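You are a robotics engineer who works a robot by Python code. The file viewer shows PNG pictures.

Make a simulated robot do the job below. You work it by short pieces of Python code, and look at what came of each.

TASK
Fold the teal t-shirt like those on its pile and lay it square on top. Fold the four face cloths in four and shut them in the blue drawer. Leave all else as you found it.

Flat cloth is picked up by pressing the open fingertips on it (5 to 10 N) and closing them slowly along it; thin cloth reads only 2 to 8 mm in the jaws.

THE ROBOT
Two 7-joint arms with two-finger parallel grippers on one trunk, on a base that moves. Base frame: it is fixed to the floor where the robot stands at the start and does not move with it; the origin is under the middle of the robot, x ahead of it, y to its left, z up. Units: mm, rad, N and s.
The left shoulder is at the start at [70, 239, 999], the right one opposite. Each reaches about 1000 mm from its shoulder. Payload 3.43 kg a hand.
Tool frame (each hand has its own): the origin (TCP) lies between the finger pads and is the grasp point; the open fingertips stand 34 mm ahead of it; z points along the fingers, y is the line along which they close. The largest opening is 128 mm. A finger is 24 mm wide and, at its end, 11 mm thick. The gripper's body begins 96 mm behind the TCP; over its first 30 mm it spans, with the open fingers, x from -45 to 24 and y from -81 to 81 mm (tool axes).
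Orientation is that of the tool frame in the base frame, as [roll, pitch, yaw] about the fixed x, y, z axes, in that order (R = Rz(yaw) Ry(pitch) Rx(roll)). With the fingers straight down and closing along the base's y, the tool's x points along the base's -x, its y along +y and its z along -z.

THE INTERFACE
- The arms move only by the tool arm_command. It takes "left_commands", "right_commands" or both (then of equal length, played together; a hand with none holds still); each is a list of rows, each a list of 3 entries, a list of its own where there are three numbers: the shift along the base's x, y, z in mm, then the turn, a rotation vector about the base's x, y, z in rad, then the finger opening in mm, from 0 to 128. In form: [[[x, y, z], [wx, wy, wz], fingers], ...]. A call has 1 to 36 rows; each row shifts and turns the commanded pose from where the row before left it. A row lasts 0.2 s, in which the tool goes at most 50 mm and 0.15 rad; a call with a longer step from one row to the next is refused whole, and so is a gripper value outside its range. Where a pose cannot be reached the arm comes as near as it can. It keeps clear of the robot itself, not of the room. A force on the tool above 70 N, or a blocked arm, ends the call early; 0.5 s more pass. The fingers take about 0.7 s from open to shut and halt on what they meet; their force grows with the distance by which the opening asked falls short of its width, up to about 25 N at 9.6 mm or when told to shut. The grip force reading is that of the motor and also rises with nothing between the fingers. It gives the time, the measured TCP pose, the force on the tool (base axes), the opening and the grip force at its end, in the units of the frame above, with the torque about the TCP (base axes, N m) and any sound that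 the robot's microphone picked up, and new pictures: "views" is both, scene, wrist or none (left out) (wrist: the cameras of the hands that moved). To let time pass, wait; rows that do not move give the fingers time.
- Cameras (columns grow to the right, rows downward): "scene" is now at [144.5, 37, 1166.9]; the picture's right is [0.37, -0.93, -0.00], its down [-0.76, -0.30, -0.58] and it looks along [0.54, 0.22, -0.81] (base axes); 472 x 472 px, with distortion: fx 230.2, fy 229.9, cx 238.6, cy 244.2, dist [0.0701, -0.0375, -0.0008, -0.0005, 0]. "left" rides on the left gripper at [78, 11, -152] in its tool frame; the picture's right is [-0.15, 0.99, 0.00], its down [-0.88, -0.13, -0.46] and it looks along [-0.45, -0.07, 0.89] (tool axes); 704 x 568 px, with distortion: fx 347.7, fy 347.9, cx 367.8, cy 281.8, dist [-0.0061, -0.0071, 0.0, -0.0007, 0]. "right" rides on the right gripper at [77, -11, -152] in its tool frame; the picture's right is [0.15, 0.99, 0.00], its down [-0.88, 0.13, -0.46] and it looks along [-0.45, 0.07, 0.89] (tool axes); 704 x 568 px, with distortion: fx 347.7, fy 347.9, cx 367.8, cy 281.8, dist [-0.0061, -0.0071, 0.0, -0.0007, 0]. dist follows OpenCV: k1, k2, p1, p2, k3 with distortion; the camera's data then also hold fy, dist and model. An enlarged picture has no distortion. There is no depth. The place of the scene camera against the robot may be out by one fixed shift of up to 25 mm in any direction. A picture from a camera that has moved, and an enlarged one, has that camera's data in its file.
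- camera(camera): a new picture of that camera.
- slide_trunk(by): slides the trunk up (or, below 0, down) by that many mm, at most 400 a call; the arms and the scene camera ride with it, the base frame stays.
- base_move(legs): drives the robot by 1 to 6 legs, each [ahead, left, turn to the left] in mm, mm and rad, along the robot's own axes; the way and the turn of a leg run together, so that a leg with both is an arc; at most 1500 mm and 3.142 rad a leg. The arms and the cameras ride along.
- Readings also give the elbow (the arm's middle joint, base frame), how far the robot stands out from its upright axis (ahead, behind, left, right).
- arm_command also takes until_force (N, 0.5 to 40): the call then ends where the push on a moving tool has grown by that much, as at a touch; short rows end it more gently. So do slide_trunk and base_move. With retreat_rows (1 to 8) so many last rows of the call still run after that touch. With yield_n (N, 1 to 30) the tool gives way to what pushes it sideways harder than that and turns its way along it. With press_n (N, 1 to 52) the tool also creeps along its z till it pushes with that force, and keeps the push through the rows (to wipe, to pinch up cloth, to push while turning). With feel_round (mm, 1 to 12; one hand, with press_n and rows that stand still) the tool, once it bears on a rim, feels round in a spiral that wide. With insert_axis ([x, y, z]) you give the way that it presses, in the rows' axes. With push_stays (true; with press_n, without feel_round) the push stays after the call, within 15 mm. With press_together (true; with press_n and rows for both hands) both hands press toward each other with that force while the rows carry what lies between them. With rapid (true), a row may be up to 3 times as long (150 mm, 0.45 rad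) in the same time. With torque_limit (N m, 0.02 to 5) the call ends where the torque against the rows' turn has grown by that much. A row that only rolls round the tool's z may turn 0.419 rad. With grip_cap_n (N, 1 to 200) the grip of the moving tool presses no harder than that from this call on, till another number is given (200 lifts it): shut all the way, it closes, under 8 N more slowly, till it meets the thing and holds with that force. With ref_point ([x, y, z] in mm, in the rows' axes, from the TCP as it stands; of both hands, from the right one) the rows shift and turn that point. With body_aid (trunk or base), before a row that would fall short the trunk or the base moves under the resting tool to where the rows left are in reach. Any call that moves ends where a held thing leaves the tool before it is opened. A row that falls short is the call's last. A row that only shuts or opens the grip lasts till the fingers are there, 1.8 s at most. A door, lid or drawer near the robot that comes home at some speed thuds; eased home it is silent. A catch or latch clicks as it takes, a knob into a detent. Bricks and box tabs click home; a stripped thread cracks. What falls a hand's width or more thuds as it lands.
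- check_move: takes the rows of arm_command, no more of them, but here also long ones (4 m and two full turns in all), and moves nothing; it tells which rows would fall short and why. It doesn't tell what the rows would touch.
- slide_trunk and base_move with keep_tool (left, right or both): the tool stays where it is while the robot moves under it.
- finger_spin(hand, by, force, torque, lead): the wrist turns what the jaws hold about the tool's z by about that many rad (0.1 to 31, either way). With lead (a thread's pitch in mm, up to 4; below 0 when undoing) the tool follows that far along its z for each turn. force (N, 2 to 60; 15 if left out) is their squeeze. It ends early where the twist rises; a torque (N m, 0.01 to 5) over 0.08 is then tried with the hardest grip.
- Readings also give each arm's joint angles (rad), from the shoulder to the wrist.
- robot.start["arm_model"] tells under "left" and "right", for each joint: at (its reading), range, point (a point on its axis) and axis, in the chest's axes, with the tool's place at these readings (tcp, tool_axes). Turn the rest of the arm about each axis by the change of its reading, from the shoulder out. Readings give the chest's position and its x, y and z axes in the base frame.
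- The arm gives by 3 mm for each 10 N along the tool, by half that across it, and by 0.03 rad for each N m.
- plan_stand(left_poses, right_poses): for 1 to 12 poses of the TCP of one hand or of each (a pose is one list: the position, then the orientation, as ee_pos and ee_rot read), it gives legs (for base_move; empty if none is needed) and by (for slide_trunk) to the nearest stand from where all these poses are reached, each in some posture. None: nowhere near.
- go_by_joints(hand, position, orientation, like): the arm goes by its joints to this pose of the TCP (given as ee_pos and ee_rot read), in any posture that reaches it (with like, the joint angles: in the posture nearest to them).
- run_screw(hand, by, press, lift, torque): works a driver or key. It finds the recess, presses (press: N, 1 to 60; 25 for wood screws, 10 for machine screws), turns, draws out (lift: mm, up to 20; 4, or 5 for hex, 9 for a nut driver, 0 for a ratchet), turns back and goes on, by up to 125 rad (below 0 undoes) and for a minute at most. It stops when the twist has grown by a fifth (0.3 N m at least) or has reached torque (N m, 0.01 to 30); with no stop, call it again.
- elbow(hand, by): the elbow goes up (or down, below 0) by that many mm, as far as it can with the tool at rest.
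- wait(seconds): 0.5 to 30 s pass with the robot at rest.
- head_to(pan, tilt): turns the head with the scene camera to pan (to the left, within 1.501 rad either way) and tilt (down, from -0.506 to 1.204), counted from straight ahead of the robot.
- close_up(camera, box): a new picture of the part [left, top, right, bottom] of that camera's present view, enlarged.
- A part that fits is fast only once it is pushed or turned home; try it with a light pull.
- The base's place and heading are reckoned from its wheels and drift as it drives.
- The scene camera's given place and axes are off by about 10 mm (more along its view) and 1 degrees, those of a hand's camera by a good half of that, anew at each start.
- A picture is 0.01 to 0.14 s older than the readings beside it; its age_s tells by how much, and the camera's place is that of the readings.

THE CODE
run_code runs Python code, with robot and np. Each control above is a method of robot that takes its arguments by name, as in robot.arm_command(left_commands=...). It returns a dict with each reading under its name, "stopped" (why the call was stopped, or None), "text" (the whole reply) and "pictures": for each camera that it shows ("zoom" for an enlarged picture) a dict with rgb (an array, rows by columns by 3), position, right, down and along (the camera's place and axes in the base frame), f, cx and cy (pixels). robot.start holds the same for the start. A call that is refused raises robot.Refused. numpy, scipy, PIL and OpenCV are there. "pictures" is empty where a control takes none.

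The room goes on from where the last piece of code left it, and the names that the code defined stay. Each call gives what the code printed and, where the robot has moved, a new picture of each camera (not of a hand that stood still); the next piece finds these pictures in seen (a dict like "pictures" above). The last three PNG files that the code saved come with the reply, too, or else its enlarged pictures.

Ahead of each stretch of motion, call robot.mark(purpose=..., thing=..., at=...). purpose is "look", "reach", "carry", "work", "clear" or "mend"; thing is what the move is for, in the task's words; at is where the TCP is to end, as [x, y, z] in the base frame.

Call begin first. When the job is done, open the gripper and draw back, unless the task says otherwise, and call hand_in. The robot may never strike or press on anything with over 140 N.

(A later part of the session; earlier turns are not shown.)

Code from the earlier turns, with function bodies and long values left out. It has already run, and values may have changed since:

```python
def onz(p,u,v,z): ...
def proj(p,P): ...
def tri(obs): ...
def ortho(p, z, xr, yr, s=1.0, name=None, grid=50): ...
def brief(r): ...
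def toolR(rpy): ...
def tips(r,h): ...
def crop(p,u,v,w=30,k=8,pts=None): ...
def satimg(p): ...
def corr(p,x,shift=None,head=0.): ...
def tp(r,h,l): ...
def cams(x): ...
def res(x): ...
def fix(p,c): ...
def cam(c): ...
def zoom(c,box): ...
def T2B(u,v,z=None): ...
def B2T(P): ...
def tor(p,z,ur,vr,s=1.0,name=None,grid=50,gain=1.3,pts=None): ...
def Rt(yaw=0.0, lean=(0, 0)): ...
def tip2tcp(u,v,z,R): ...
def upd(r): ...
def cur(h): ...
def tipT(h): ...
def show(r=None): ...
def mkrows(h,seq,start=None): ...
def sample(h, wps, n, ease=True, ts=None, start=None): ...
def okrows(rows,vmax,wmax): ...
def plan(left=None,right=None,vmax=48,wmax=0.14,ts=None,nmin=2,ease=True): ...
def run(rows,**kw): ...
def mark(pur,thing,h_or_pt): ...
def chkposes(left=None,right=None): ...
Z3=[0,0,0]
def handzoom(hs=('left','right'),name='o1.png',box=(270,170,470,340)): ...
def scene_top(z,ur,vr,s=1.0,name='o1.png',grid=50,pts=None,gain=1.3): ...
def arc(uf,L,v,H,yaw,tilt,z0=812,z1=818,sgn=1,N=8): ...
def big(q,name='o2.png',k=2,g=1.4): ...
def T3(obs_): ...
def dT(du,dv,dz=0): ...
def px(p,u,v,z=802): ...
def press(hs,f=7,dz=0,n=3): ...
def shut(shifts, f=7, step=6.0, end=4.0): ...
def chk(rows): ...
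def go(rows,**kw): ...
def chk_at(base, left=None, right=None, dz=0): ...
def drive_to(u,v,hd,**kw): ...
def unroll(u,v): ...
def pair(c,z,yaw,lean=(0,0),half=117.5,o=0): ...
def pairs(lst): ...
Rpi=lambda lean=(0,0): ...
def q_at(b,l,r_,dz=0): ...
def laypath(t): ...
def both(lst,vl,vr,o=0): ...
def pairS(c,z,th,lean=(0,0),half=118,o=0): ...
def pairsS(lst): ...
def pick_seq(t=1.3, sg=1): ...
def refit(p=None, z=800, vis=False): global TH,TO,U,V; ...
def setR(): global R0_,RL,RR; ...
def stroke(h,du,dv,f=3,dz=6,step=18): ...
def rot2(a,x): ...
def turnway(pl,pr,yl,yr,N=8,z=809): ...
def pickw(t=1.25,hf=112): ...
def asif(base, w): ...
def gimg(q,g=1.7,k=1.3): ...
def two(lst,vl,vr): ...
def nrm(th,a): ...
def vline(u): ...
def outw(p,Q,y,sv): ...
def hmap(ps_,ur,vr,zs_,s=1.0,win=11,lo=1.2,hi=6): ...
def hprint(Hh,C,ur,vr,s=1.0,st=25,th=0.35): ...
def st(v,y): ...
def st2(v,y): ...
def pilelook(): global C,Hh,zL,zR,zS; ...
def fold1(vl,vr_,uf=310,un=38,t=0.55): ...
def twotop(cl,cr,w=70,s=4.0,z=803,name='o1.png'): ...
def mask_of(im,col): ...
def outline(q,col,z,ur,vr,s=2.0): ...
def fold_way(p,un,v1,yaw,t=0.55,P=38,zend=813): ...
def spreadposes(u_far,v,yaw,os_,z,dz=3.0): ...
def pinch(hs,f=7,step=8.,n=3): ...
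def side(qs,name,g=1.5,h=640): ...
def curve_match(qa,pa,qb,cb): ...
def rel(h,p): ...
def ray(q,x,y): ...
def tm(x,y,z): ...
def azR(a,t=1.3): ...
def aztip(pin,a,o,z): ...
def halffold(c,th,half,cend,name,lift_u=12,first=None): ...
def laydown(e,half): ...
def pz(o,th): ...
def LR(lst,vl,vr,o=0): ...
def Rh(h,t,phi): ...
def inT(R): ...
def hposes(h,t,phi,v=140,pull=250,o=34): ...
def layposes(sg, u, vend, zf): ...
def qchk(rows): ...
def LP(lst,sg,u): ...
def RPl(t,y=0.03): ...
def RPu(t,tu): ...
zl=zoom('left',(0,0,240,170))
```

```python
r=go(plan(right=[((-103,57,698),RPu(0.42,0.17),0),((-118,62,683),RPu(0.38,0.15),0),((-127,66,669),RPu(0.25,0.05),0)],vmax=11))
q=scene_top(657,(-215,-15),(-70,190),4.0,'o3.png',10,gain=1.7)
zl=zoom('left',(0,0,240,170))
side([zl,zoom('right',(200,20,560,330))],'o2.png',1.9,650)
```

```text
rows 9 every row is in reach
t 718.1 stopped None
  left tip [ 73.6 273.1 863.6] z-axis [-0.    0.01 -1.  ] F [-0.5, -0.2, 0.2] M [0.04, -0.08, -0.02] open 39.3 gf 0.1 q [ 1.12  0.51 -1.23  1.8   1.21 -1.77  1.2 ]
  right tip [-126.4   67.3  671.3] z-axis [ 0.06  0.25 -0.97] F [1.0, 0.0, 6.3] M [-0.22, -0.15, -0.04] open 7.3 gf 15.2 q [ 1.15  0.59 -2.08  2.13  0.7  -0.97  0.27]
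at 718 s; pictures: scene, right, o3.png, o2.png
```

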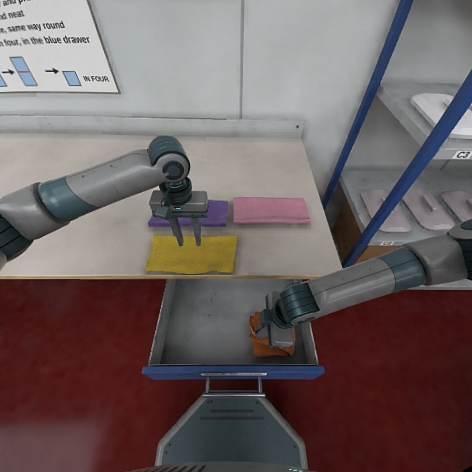

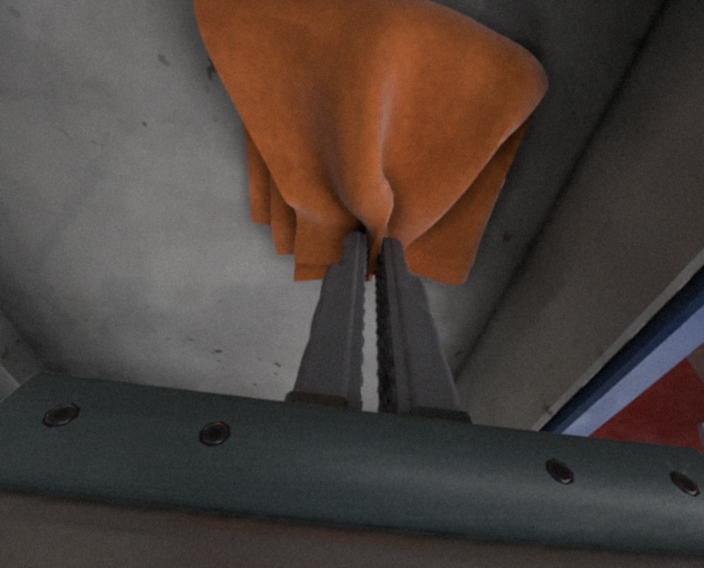

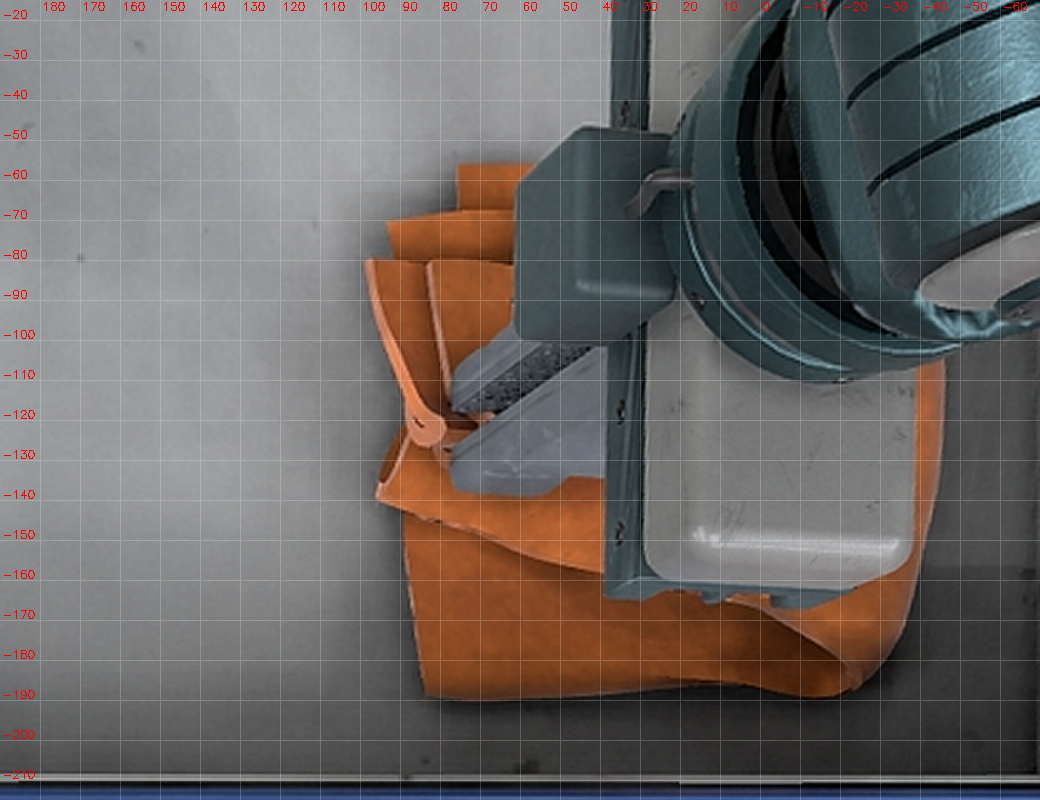

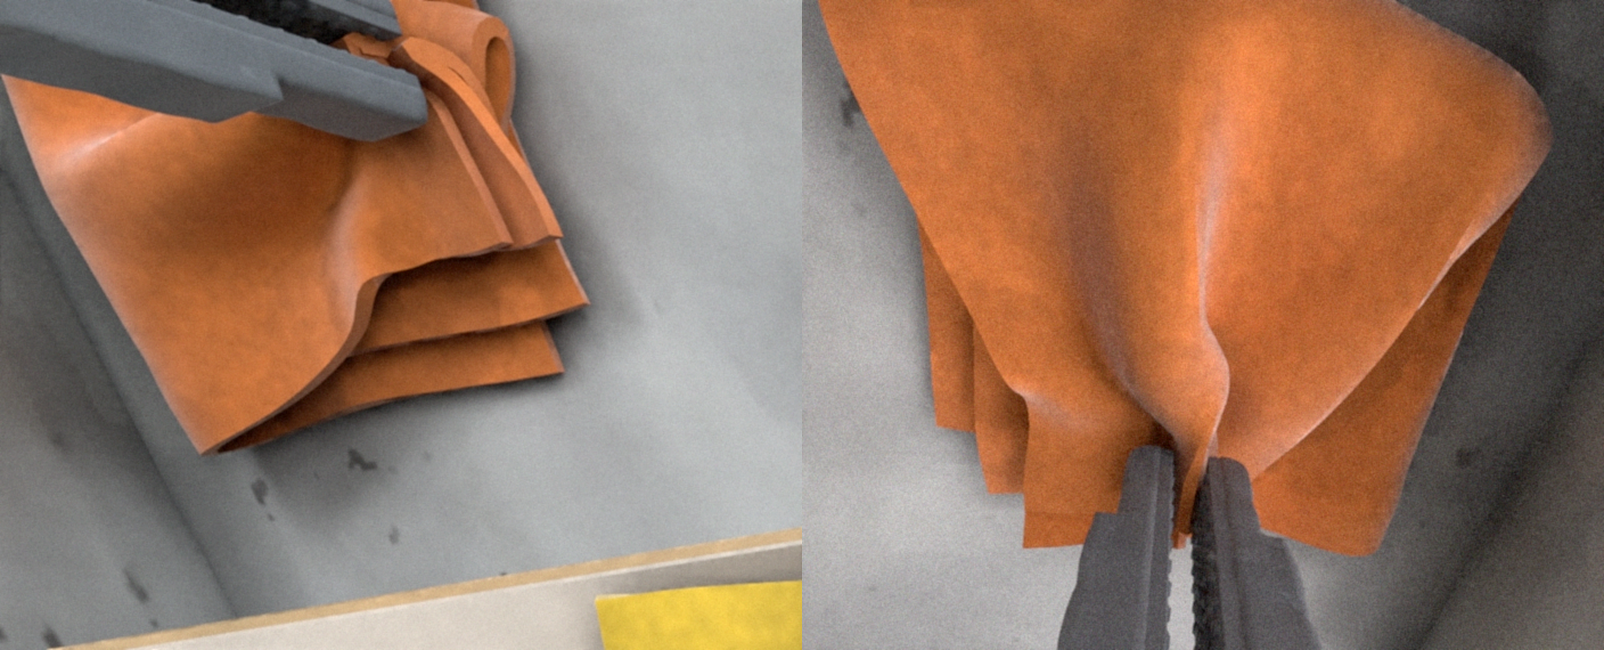

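```python
r=go(plan(right=[((-126,63,688),RPu(0.35,-0.05),0),((-126,58,703),RPu(0.42,-0.15),0)],vmax=14))
q=scene_top(657,(-215,-15),(-70,190),4.0,'o3.png',10,gain=1.7)
zl=zoom('left',(0,0,240,170))
side([zl,zoom('right',(200,20,560,330))],'o2.png',1.9,650)
```

```text
rows 3 every row is in reach
t 719.2 stopped None
  left tip [ 73.7 273.1 863.8] z-axis [-0.    0.01 -1.  ] F [-0.7, -0.1, -0.1] M [0.0, -0.12, -0.01] open 39.3 gf 0.1 q [ 1.12  0.51 -1.23  1.8   1.21 -1.77  1.2 ]
  right tip [-126.    57.1  700.8] z-axis [-0.15  0.41 -0.9 ] F [0.2, 1.5, 0.8] M [-0.28, -0.1, 0.05] open 7.1 gf 15.0 q [ 1.3   0.67 -2.17  2.05  1.18 -0.62 -0.11]
at 719 s; pictures: scene, right, o3.png, o2.png
```

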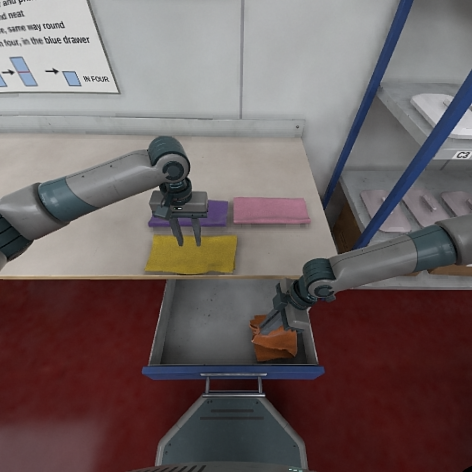

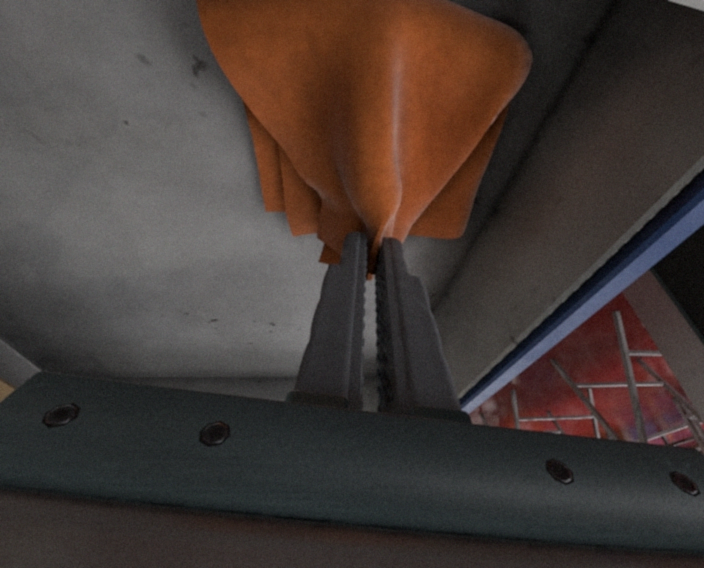

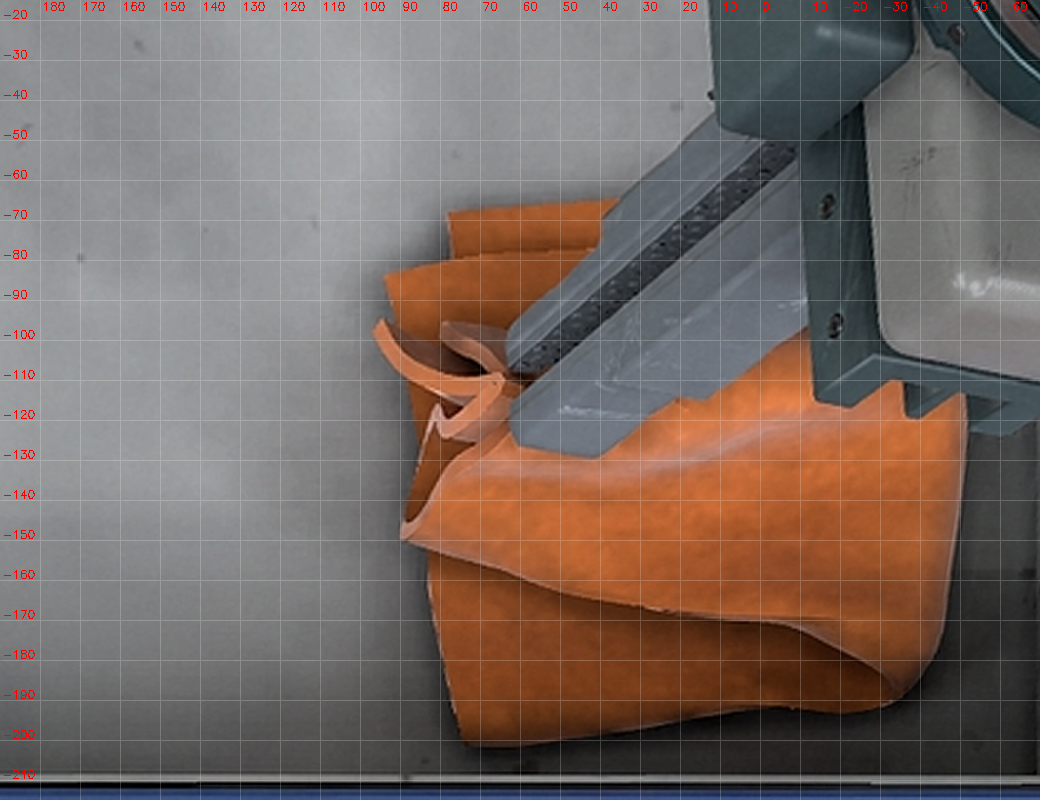

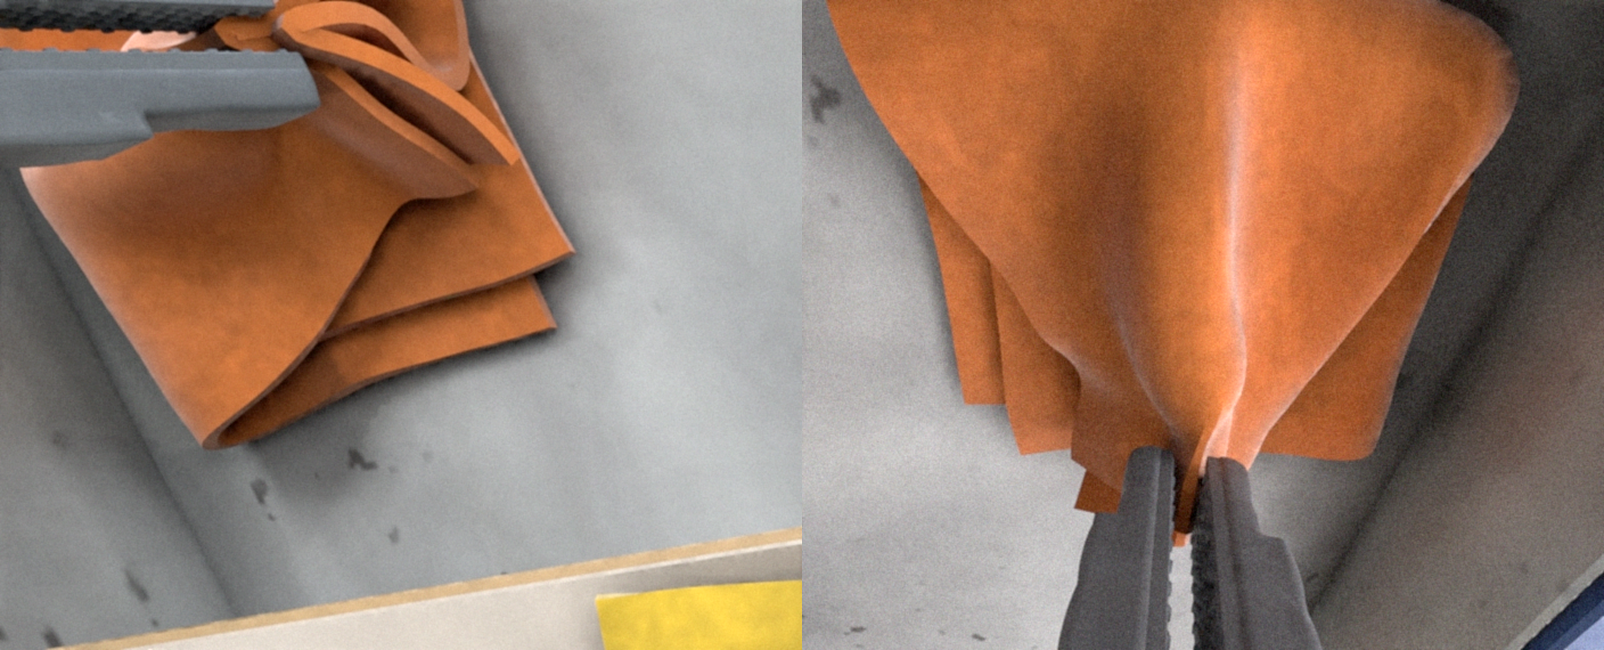

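```python
r=go(plan(right=[((-126,35,745),RPu(0.35,-0.05),0),((-124,15,795),RPu(0.3,0),0),((-126,75,775),RPu(0.3,0),0),((-128,122,722),RPu(0.3,0),0),((-128,134,700),RPu(0.25,0),0)],vmax=24))
q=scene_top(650,(-215,-15),(-70,190),4.0,'o3.png',10,gain=1.7)
zl=zoom('left',(0,0,300,170))
side([zl,zoom('right',(200,20,560,330))],'o2.png',1.9,650)
```

```text
rows 17 every row is in reach
t 723.2 stopped None
  left tip [ 73.7 273.4 863.7] z-axis [-0.    0.01 -1.  ] F [-0.7, -0.5, 0.0] M [0.07, -0.13, -0.01] open 39.3 gf 0.0 q [ 1.12  0.51 -1.23  1.8   1.21 -1.77  1.2 ]
  right tip [-128.8  134.6  700.1] z-axis [-0.    0.25 -0.97] F [0.4, 1.0, 0.5] M [-0.23, 0.04, 0.04] open 7.1 gf 15.0 q [ 1.23  0.42 -2.07  2.1   0.85 -1.    0.35]
at 723 s; pictures: scene, right, o3.png, o2.png
```

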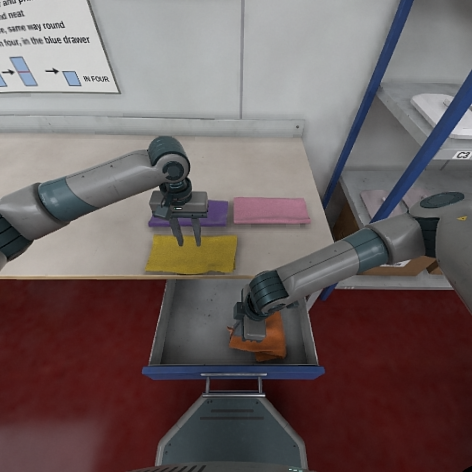

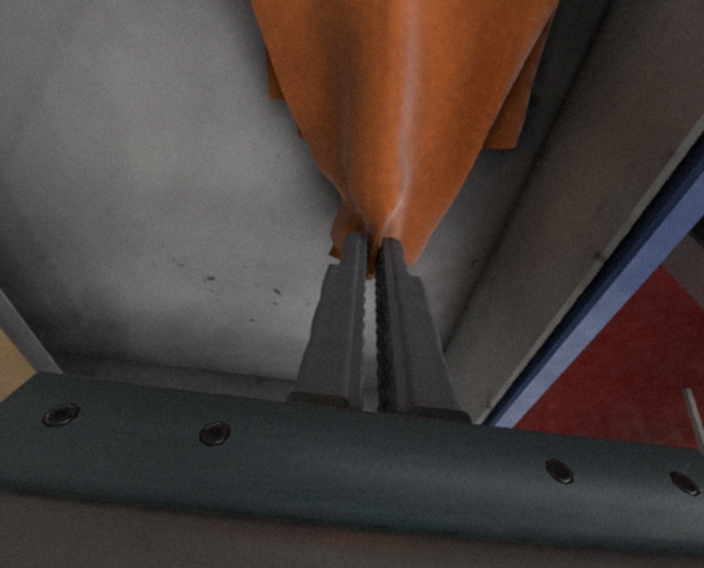

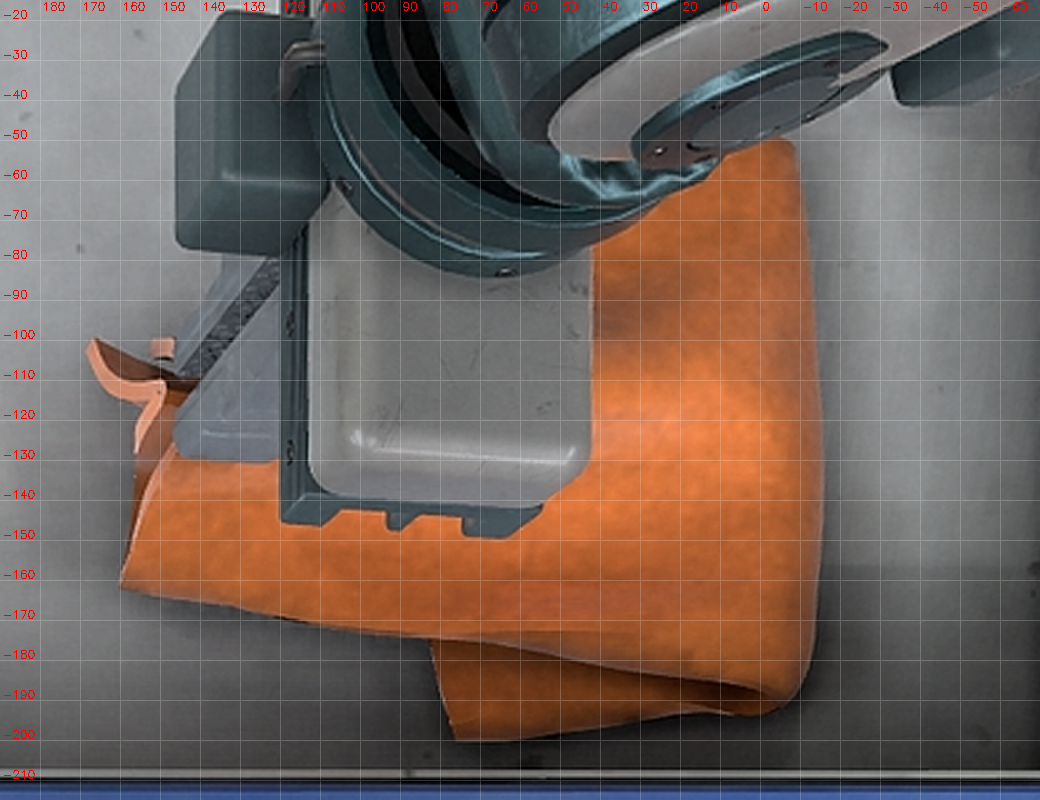

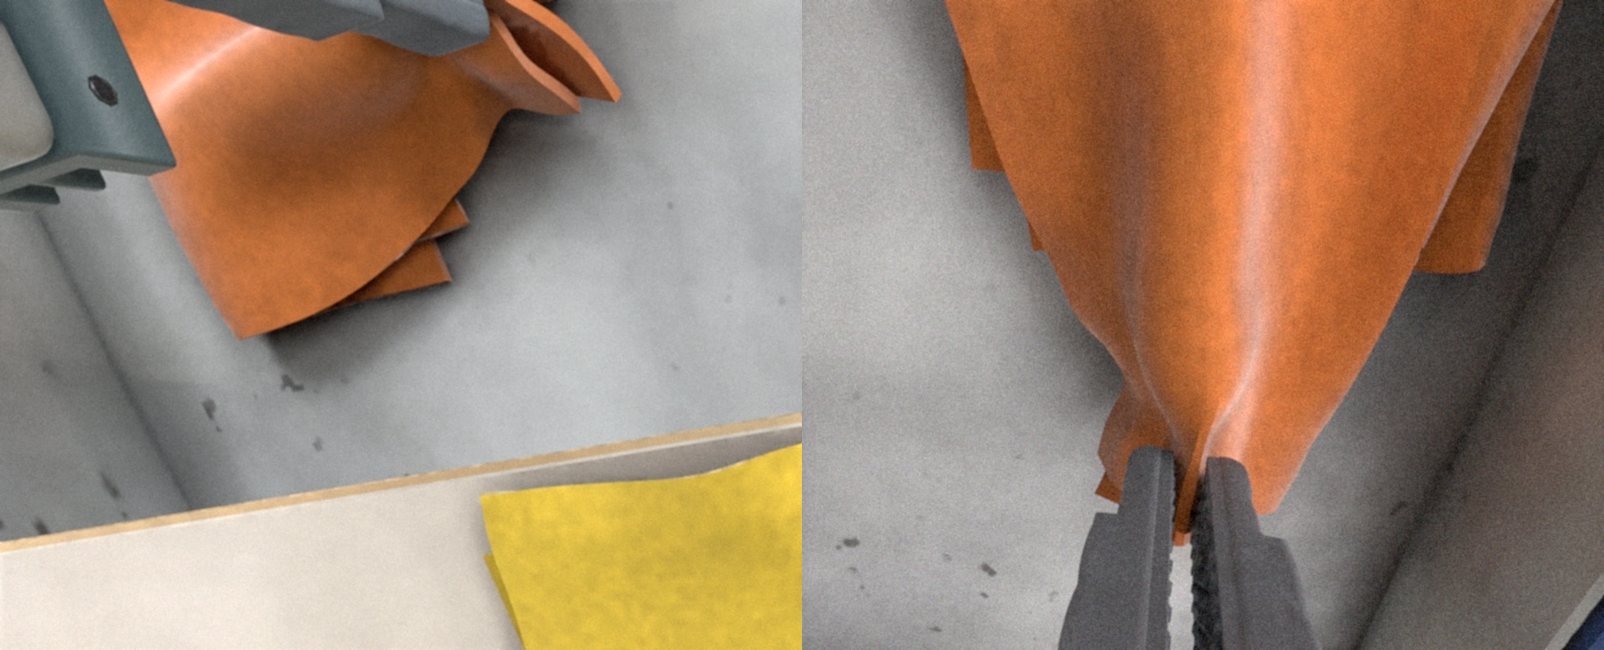

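```python
r=go(plan(right=[((-130,138,688),RPu(0.2,0.08),0),((-140,142,672),RPu(0.12,0.08),0),((-143,143,659),RPu(0.03,0),0)],vmax=11))
q=scene_top(650,(-215,-15),(-70,190),4.0,'o3.png',10,gain=1.7)
zl=zoom('left',(0,0,300,170))
side([zl,zoom('right',(200,20,560,330))],'o2.png',1.9,650)
```

```text
rows 9 every row is in reach
t 725.4 stopped None
  left tip [ 73.6 273.6 863.7] z-axis [-0.  0. -1.] F [-0.5, -0.1, -0.1] M [0.01, -0.09, -0.01] open 39.3 gf 0.0 q [ 1.12  0.51 -1.23  1.8   1.21 -1.77  1.2 ]
  right tip [-142.4  143.4  660. ] z-axis [ 0.01  0.03 -1.  ] F [-0.1, -0.3, 2.6] M [-0.01, -0.08, -0.05] open 6.9 gf 14.1 q [ 1.18  0.23 -2.1   1.98  0.91 -1.18  0.4 ]
at 725 s; pictures: scene, right, o3.png, o2.png
```

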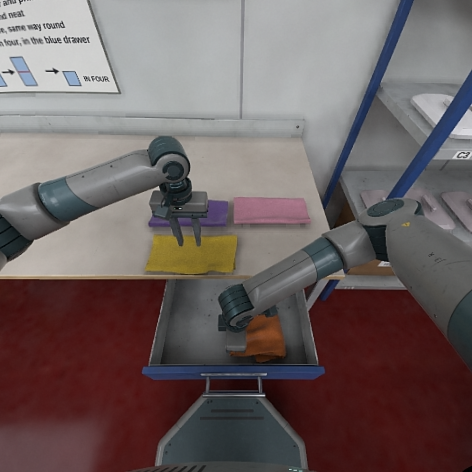

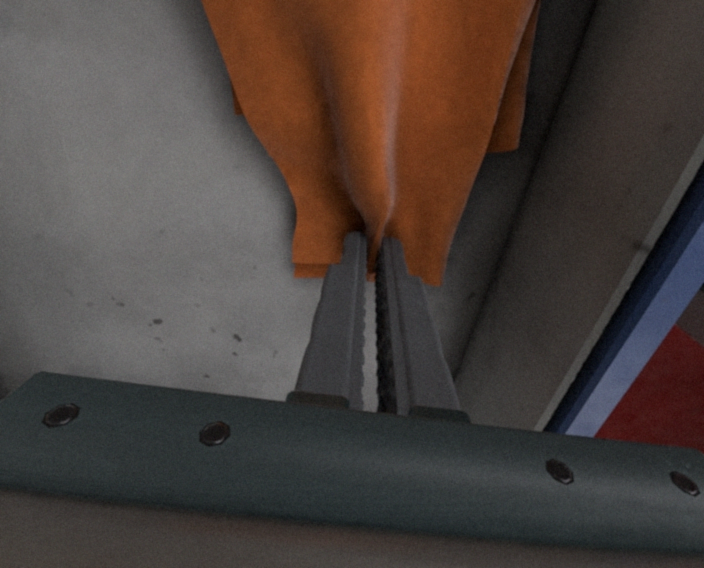

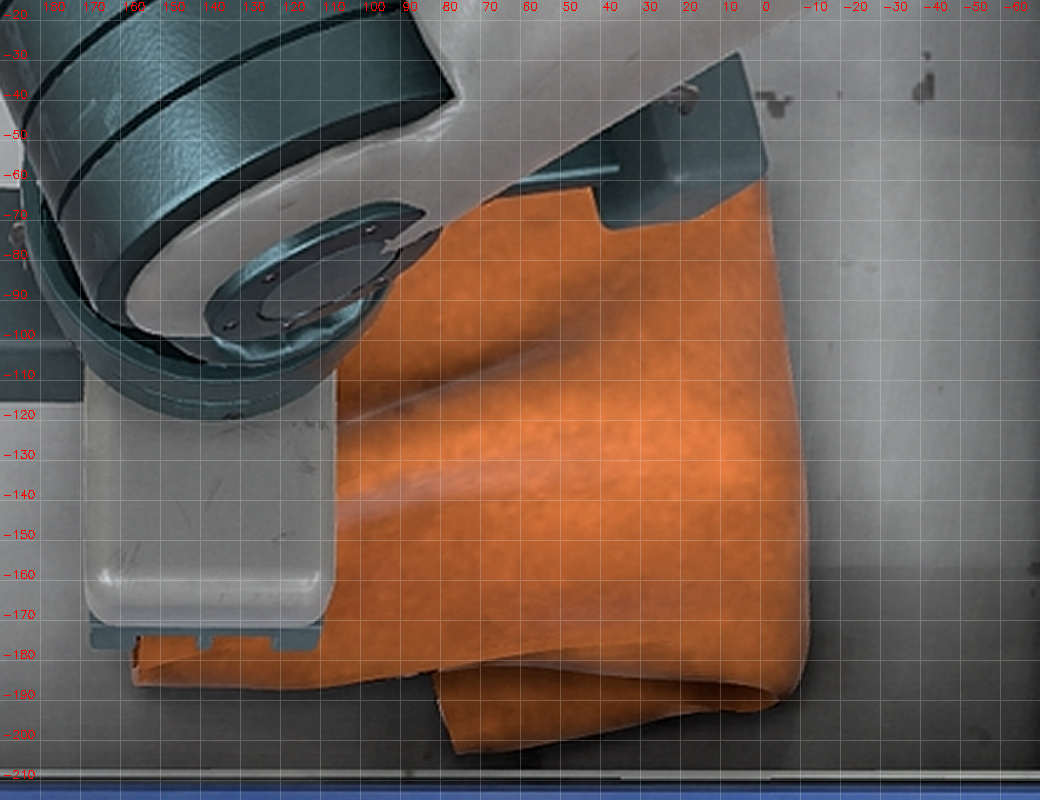

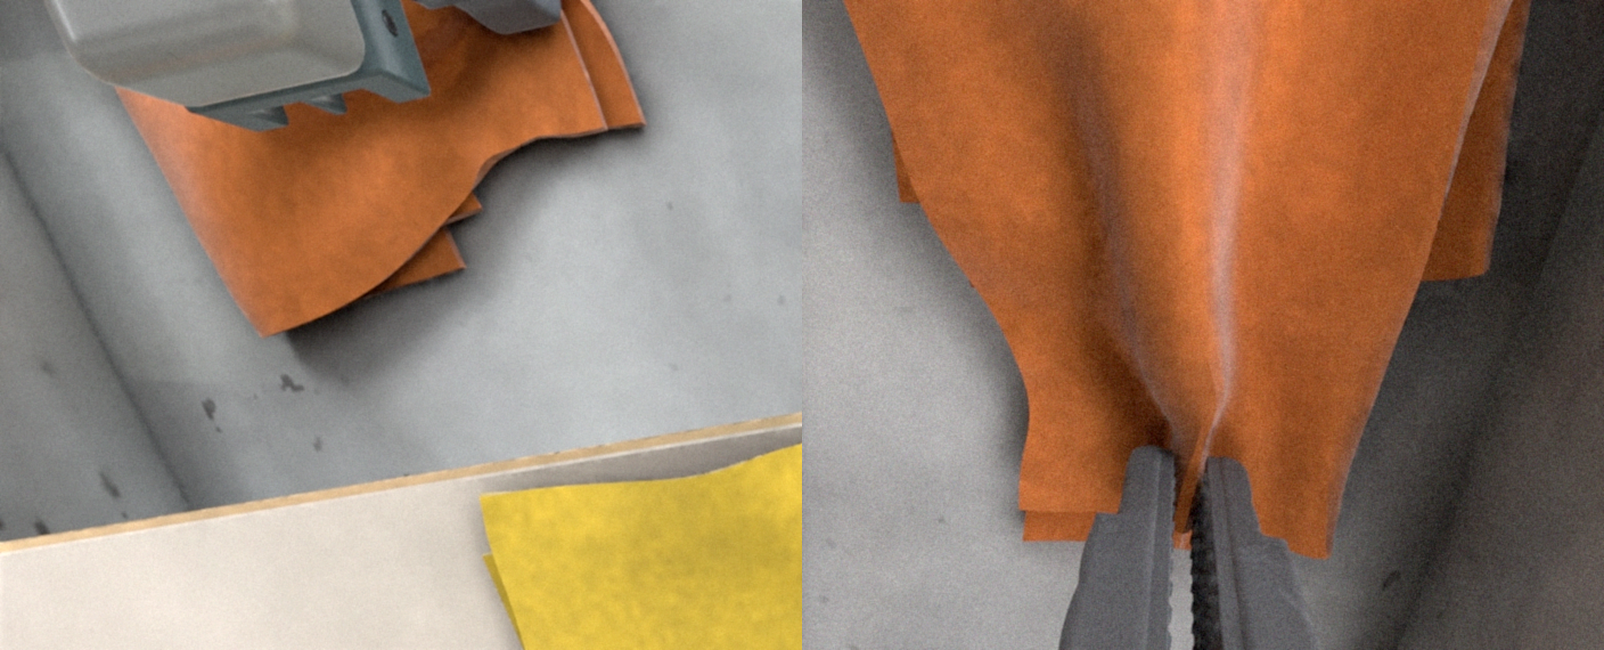

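```python
r=go({'right':[[dT(0,0,-3),Z3,16],[dT(0,0,-3),Z3,26],[dT(0,0,0),Z3,36],[dT(0,0,0),Z3,42],[dT(0,0,14),Z3,42]]})
if not r['stopped']:
    r=go(plan(right=[((-141,141,690),Rt(1.3),38),((-140,135,692),Rt(0.1),30)],vmax=30))
q=scene_top(652,(-215,-15),(-70,190),4.0,'o3.png',10,gain=1.7)
pr=cam('right');tor(pr,652,(-215,-15),(-70,190),4.0,'o1.png',10,1.7)
zl=zoom('left',(0,0,300,170))
side([zl,pr],'o2.png',1.9,650)
```

```text
rows 5 every row is in reach
t 726.9 stopped None
  left tip [ 73.5 273.6 863.7] z-axis [-0.  0. -1.] F [-0.3, -0.3, 0.0] M [0.06, -0.05, -0.02] open 39.3 gf 0.1 q [ 1.12  0.51 -1.23  1.8   1.21 -1.77  1.2 ]
  right tip [-142.9  143.1  666.9] z-axis [ 0.    0.03 -1.  ] F [-0.1, 0.4, -0.1] M [-0.06, -0.05, -0.04] open 42.0 gf 0.1 q [ 1.19  0.24 -2.09  1.99  0.92 -1.2   0.4 ]
rows 13 every row is in reach
t 729.9 stopped None
  left tip [ 73.6 273.5 863.7] z-axis [-0.  0. -1.] F [-0.5, 0.0, 0.2] M [0.0, -0.08, 0.0] open 39.3 gf 0.0 q [ 1.12  0.51 -1.23  1.8   1.21 -1.77  1.2 ]
  right tip [-139.9  135.1  692.1] z-axis [-0. -0. -1.] F [0.2, 0.0, -0.1] M [-0.02, 0.02, -0.03] open 31.9 gf 0.2 q [ 0.98  0.33 -1.77  2.03  0.9  -1.5   1.68]
at 730 s; pictures: scene, right, o3.png, o1.png, o2.png
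```

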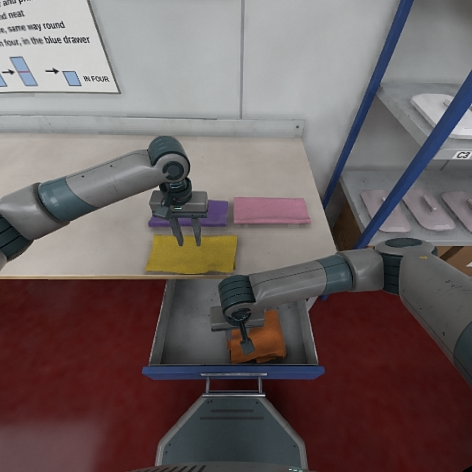

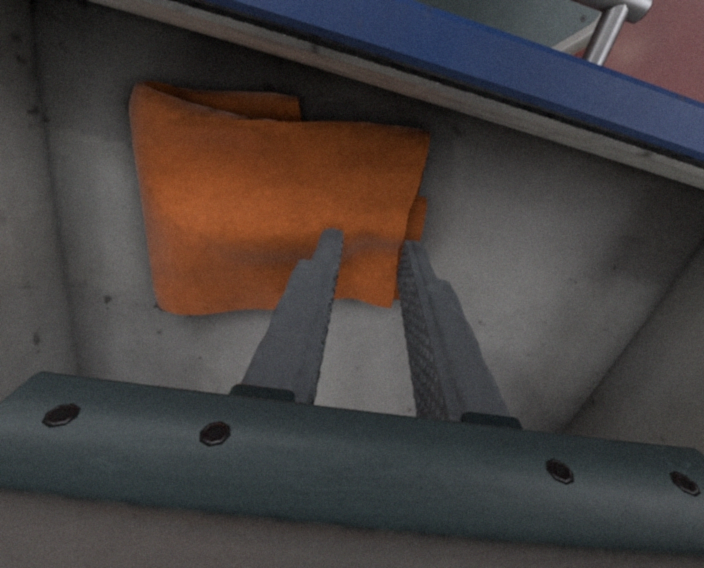

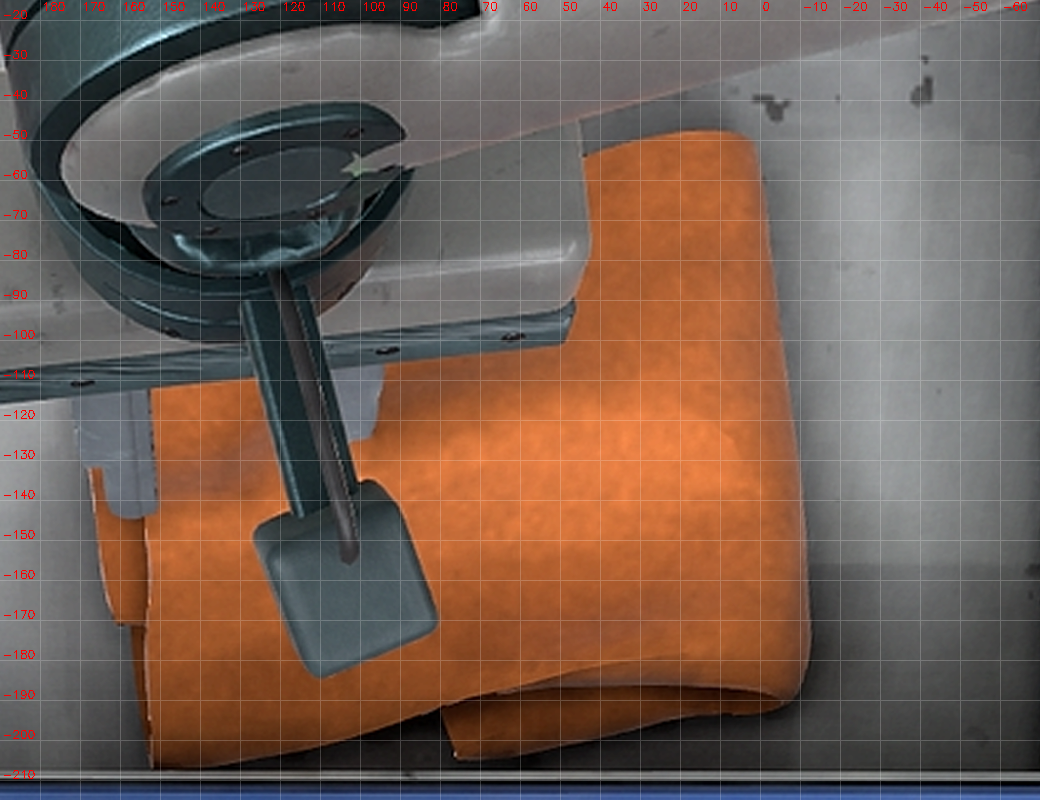

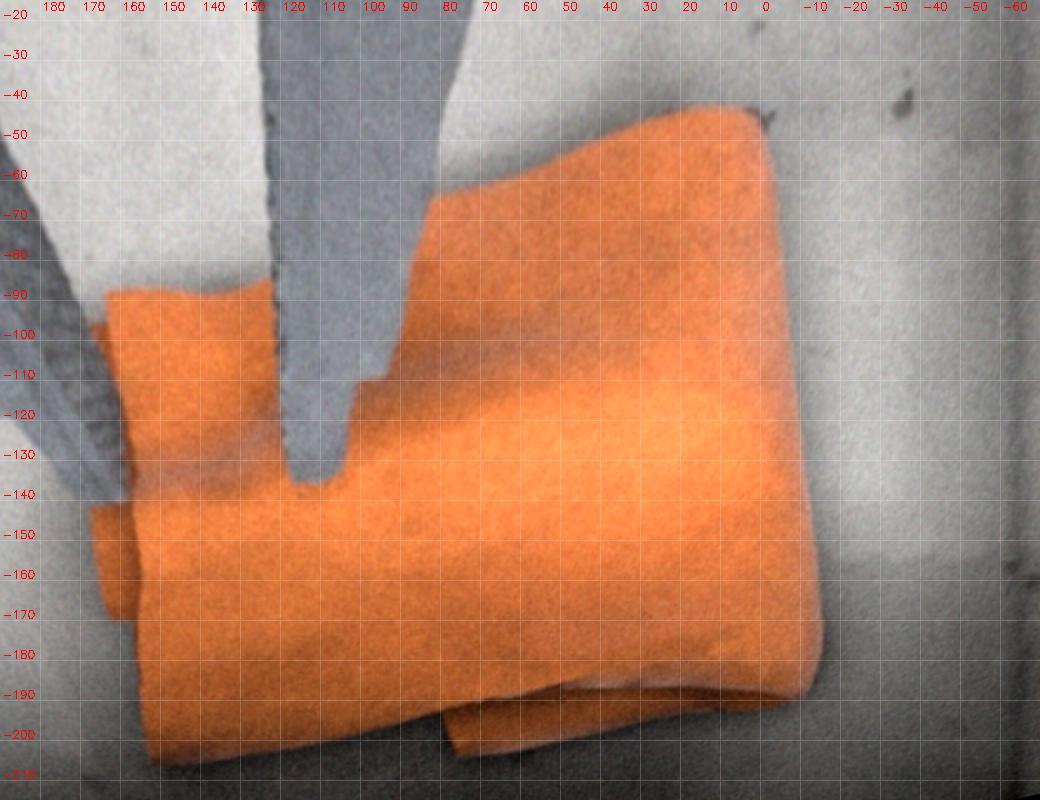

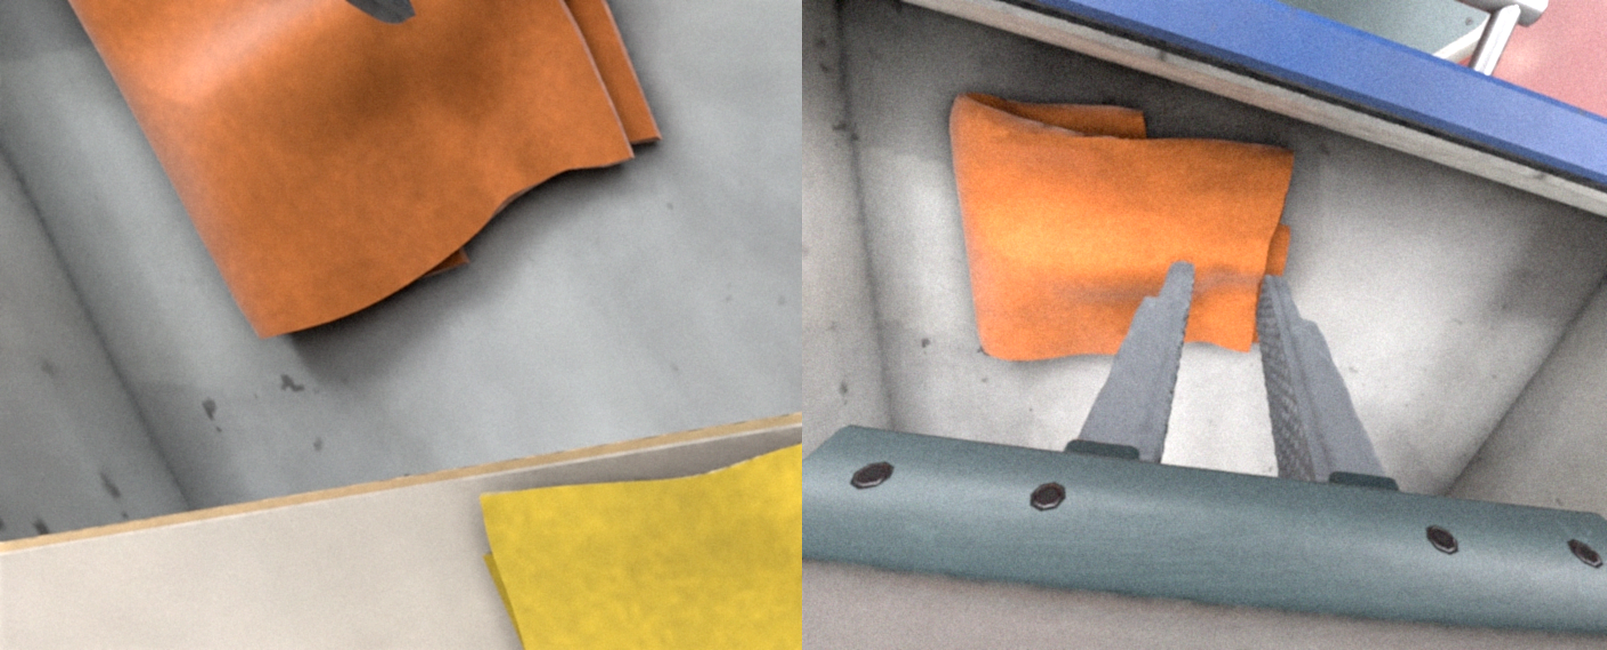

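```python
RE=Rt(0.093)
r=go(plan(right=[((-145,135.5,675),RE,32),((-145,135.5,655),RE,32)],vmax=22))
r=press(['right'],7)
print(tipT('right'))
if tipT('right')[2]<655.5:
    r=run({'right':[[Z3,Z3,float(o)] for o in (26,20,14,8,0,0)]},press_n=7)
side([zoom('left',(0,0,300,170)),zoom('right',(200,60,560,350))],'o2.png',1.9,650)
```

```text
rows 2 every row is in reach
t 730.9 stopped None
  left tip [ 73.6 273.6 863.7] z-axis [-0.  0. -1.] F [-0.6, -0.6, -0.2] M [0.08, -0.1, -0.01] open 39.3 gf 0.0 q [ 1.12  0.51 -1.23  1.8   1.21 -1.77  1.2 ]
  right tip [-145.5  135.2  655. ] z-axis [ 0. -0. -1.] F [0.3, 0.3, 1.3] M [-0.07, 0.04, -0.03] open 31.9 gf 0.1 q [ 0.94  0.32 -1.81  1.97  0.83 -1.45  1.68]
t 731.9 stopped None
  left tip [ 73.6 273.5 863.7] z-axis [-0.  0. -1.] F [-0.6, -0.7, 0.3] M [0.12, -0.1, -0.02] open 39.3 gf 0.1 q [ 1.12  0.51 -1.23  1.8   1.21 -1.77  1.2 ]
  right tip [-145.2  135.5  653. ] z-axis [ 0. -0. -1.] F [0.5, -0.3, 3.1] M [-0.06, 0.01, -0.03] open 31.9 gf 0.0 q [ 0.93  0.32 -1.81  1.96  0.83 -1.45  1.67]
t 732.7 stopped None
  left tip [ 73.5 273.5 863.7] z-axis [-0.  0. -1.] F [-0.5, -0.2, 0.0] M [0.02, -0.09, -0.01] open 39.3 gf 0.0 q [ 1.12  0.51 -1.23  1.8   1.21 -1.77  1.2 ]
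  right tip [-145.3  135.6  651.8] z-axis [ 0. -0. -1.] F [0.5, -0.9, 6.0] M [-0.04, 0.02, -0.02] open 31.9 gf 0.0 q [ 0.93  0.32 -1.81  1.96  0.83 -1.44  1.67]
[-145.305  135.571  651.8  ]
t 735.1 stopped None
  left tip [ 73.6 273.5 863.6] z-axis [-0.  0. -1.] F [-1.0, -0.1, -0.2] M [0.0, -0.18, -0.01] open 39.3 gf 0.1 q [ 1.12  0.51 -1.23  1.8   1.21 -1.77  1.2 ]
  right tip [-144.9  135.8  651.4] z-axis [ 0.  0. -1.] F [-0.3, -0.3, 5.8] M [-0.03, -0.08, -0.04] open 5.2 gf 15.8 q [ 0.93  0.32 -1.81  1.96  0.82 -1.44  1.67]
at 735 s; pictures: scene, right, o2.png
```

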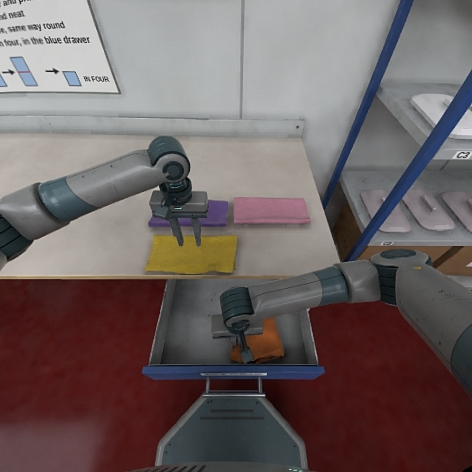

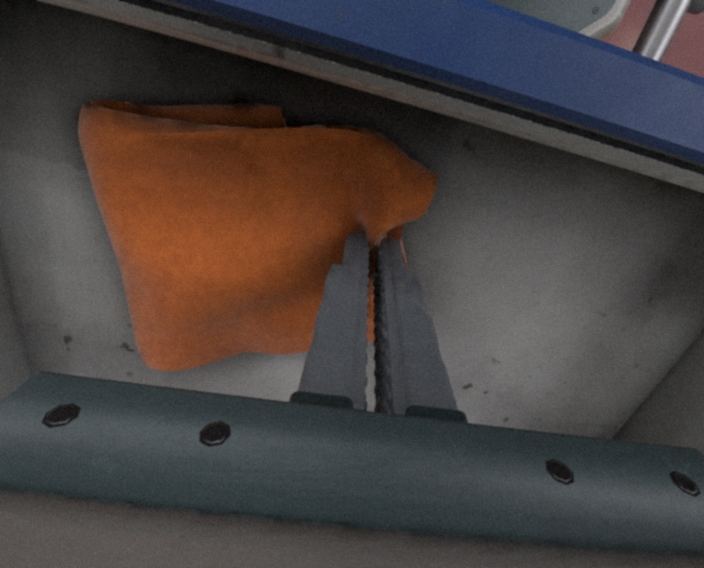

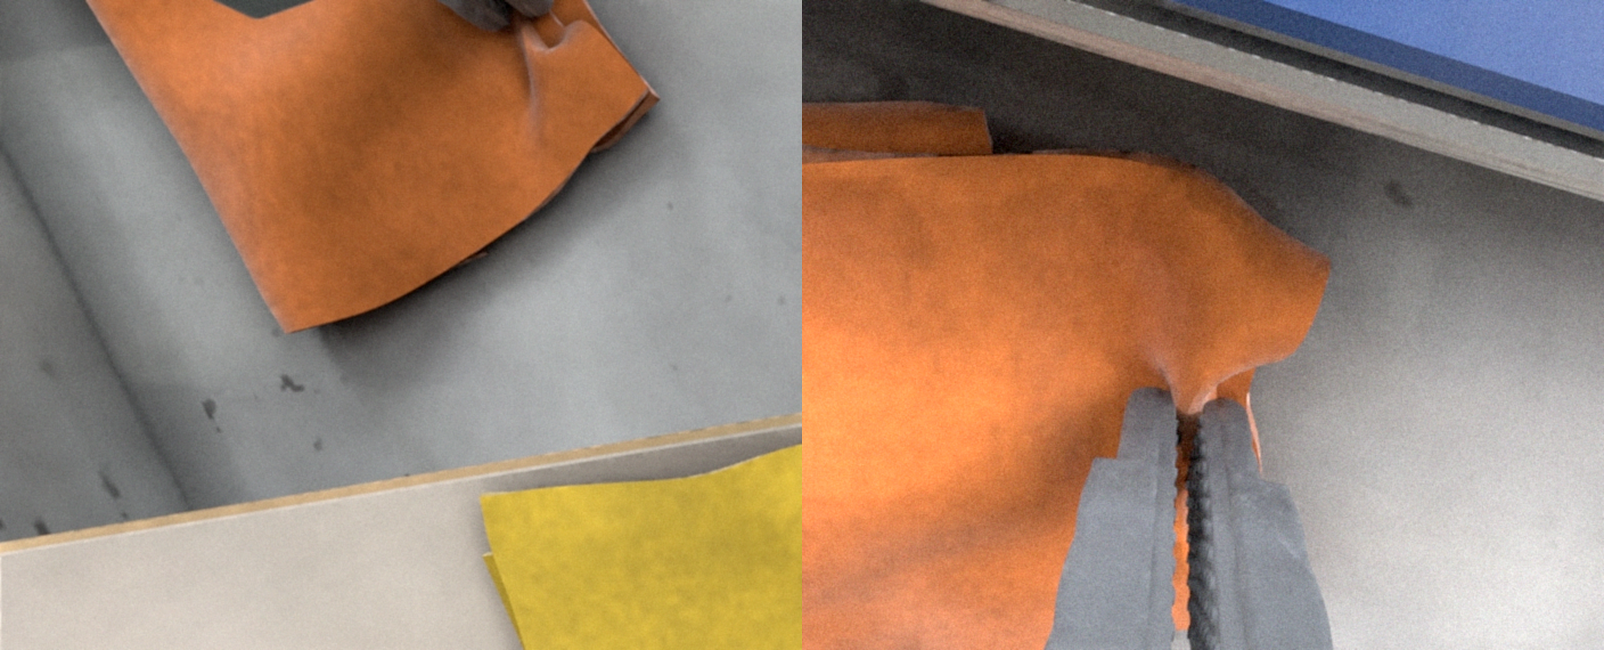

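```python
r=go(plan(right=[((-143,133,675),RE,0),((-138,122,712),RE,0)],vmax=18))
side([zoom('left',(0,0,300,170)),zoom('right',(200,60,560,350))],'o2.png',1.9,650)
zs=zoom('scene',(205,285,305,385));big(zs,'o1.png',2,1.6)
```

```text
rows 5 every row is in reach
t 736.7 stopped None
  left tip [ 73.6 273.5 863.7] z-axis [-0.  0. -1.] F [-0.5, -0.2, -0.2] M [0.02, -0.1, -0.02] open 39.3 gf 0.1 q [ 1.12  0.51 -1.23  1.8   1.21 -1.77  1.2 ]
  right tip [-138.4  121.6  709. ] z-axis [ 0.   -0.01 -1.  ] F [0.1, -0.1, -0.3] M [0.0, -0.01, -0.04] open 4.8 gf 15.1 q [ 1.    0.36 -1.75  2.09  0.91 -1.53  1.69]
at 737 s; pictures: scene, right, o2.png, o1.png
```

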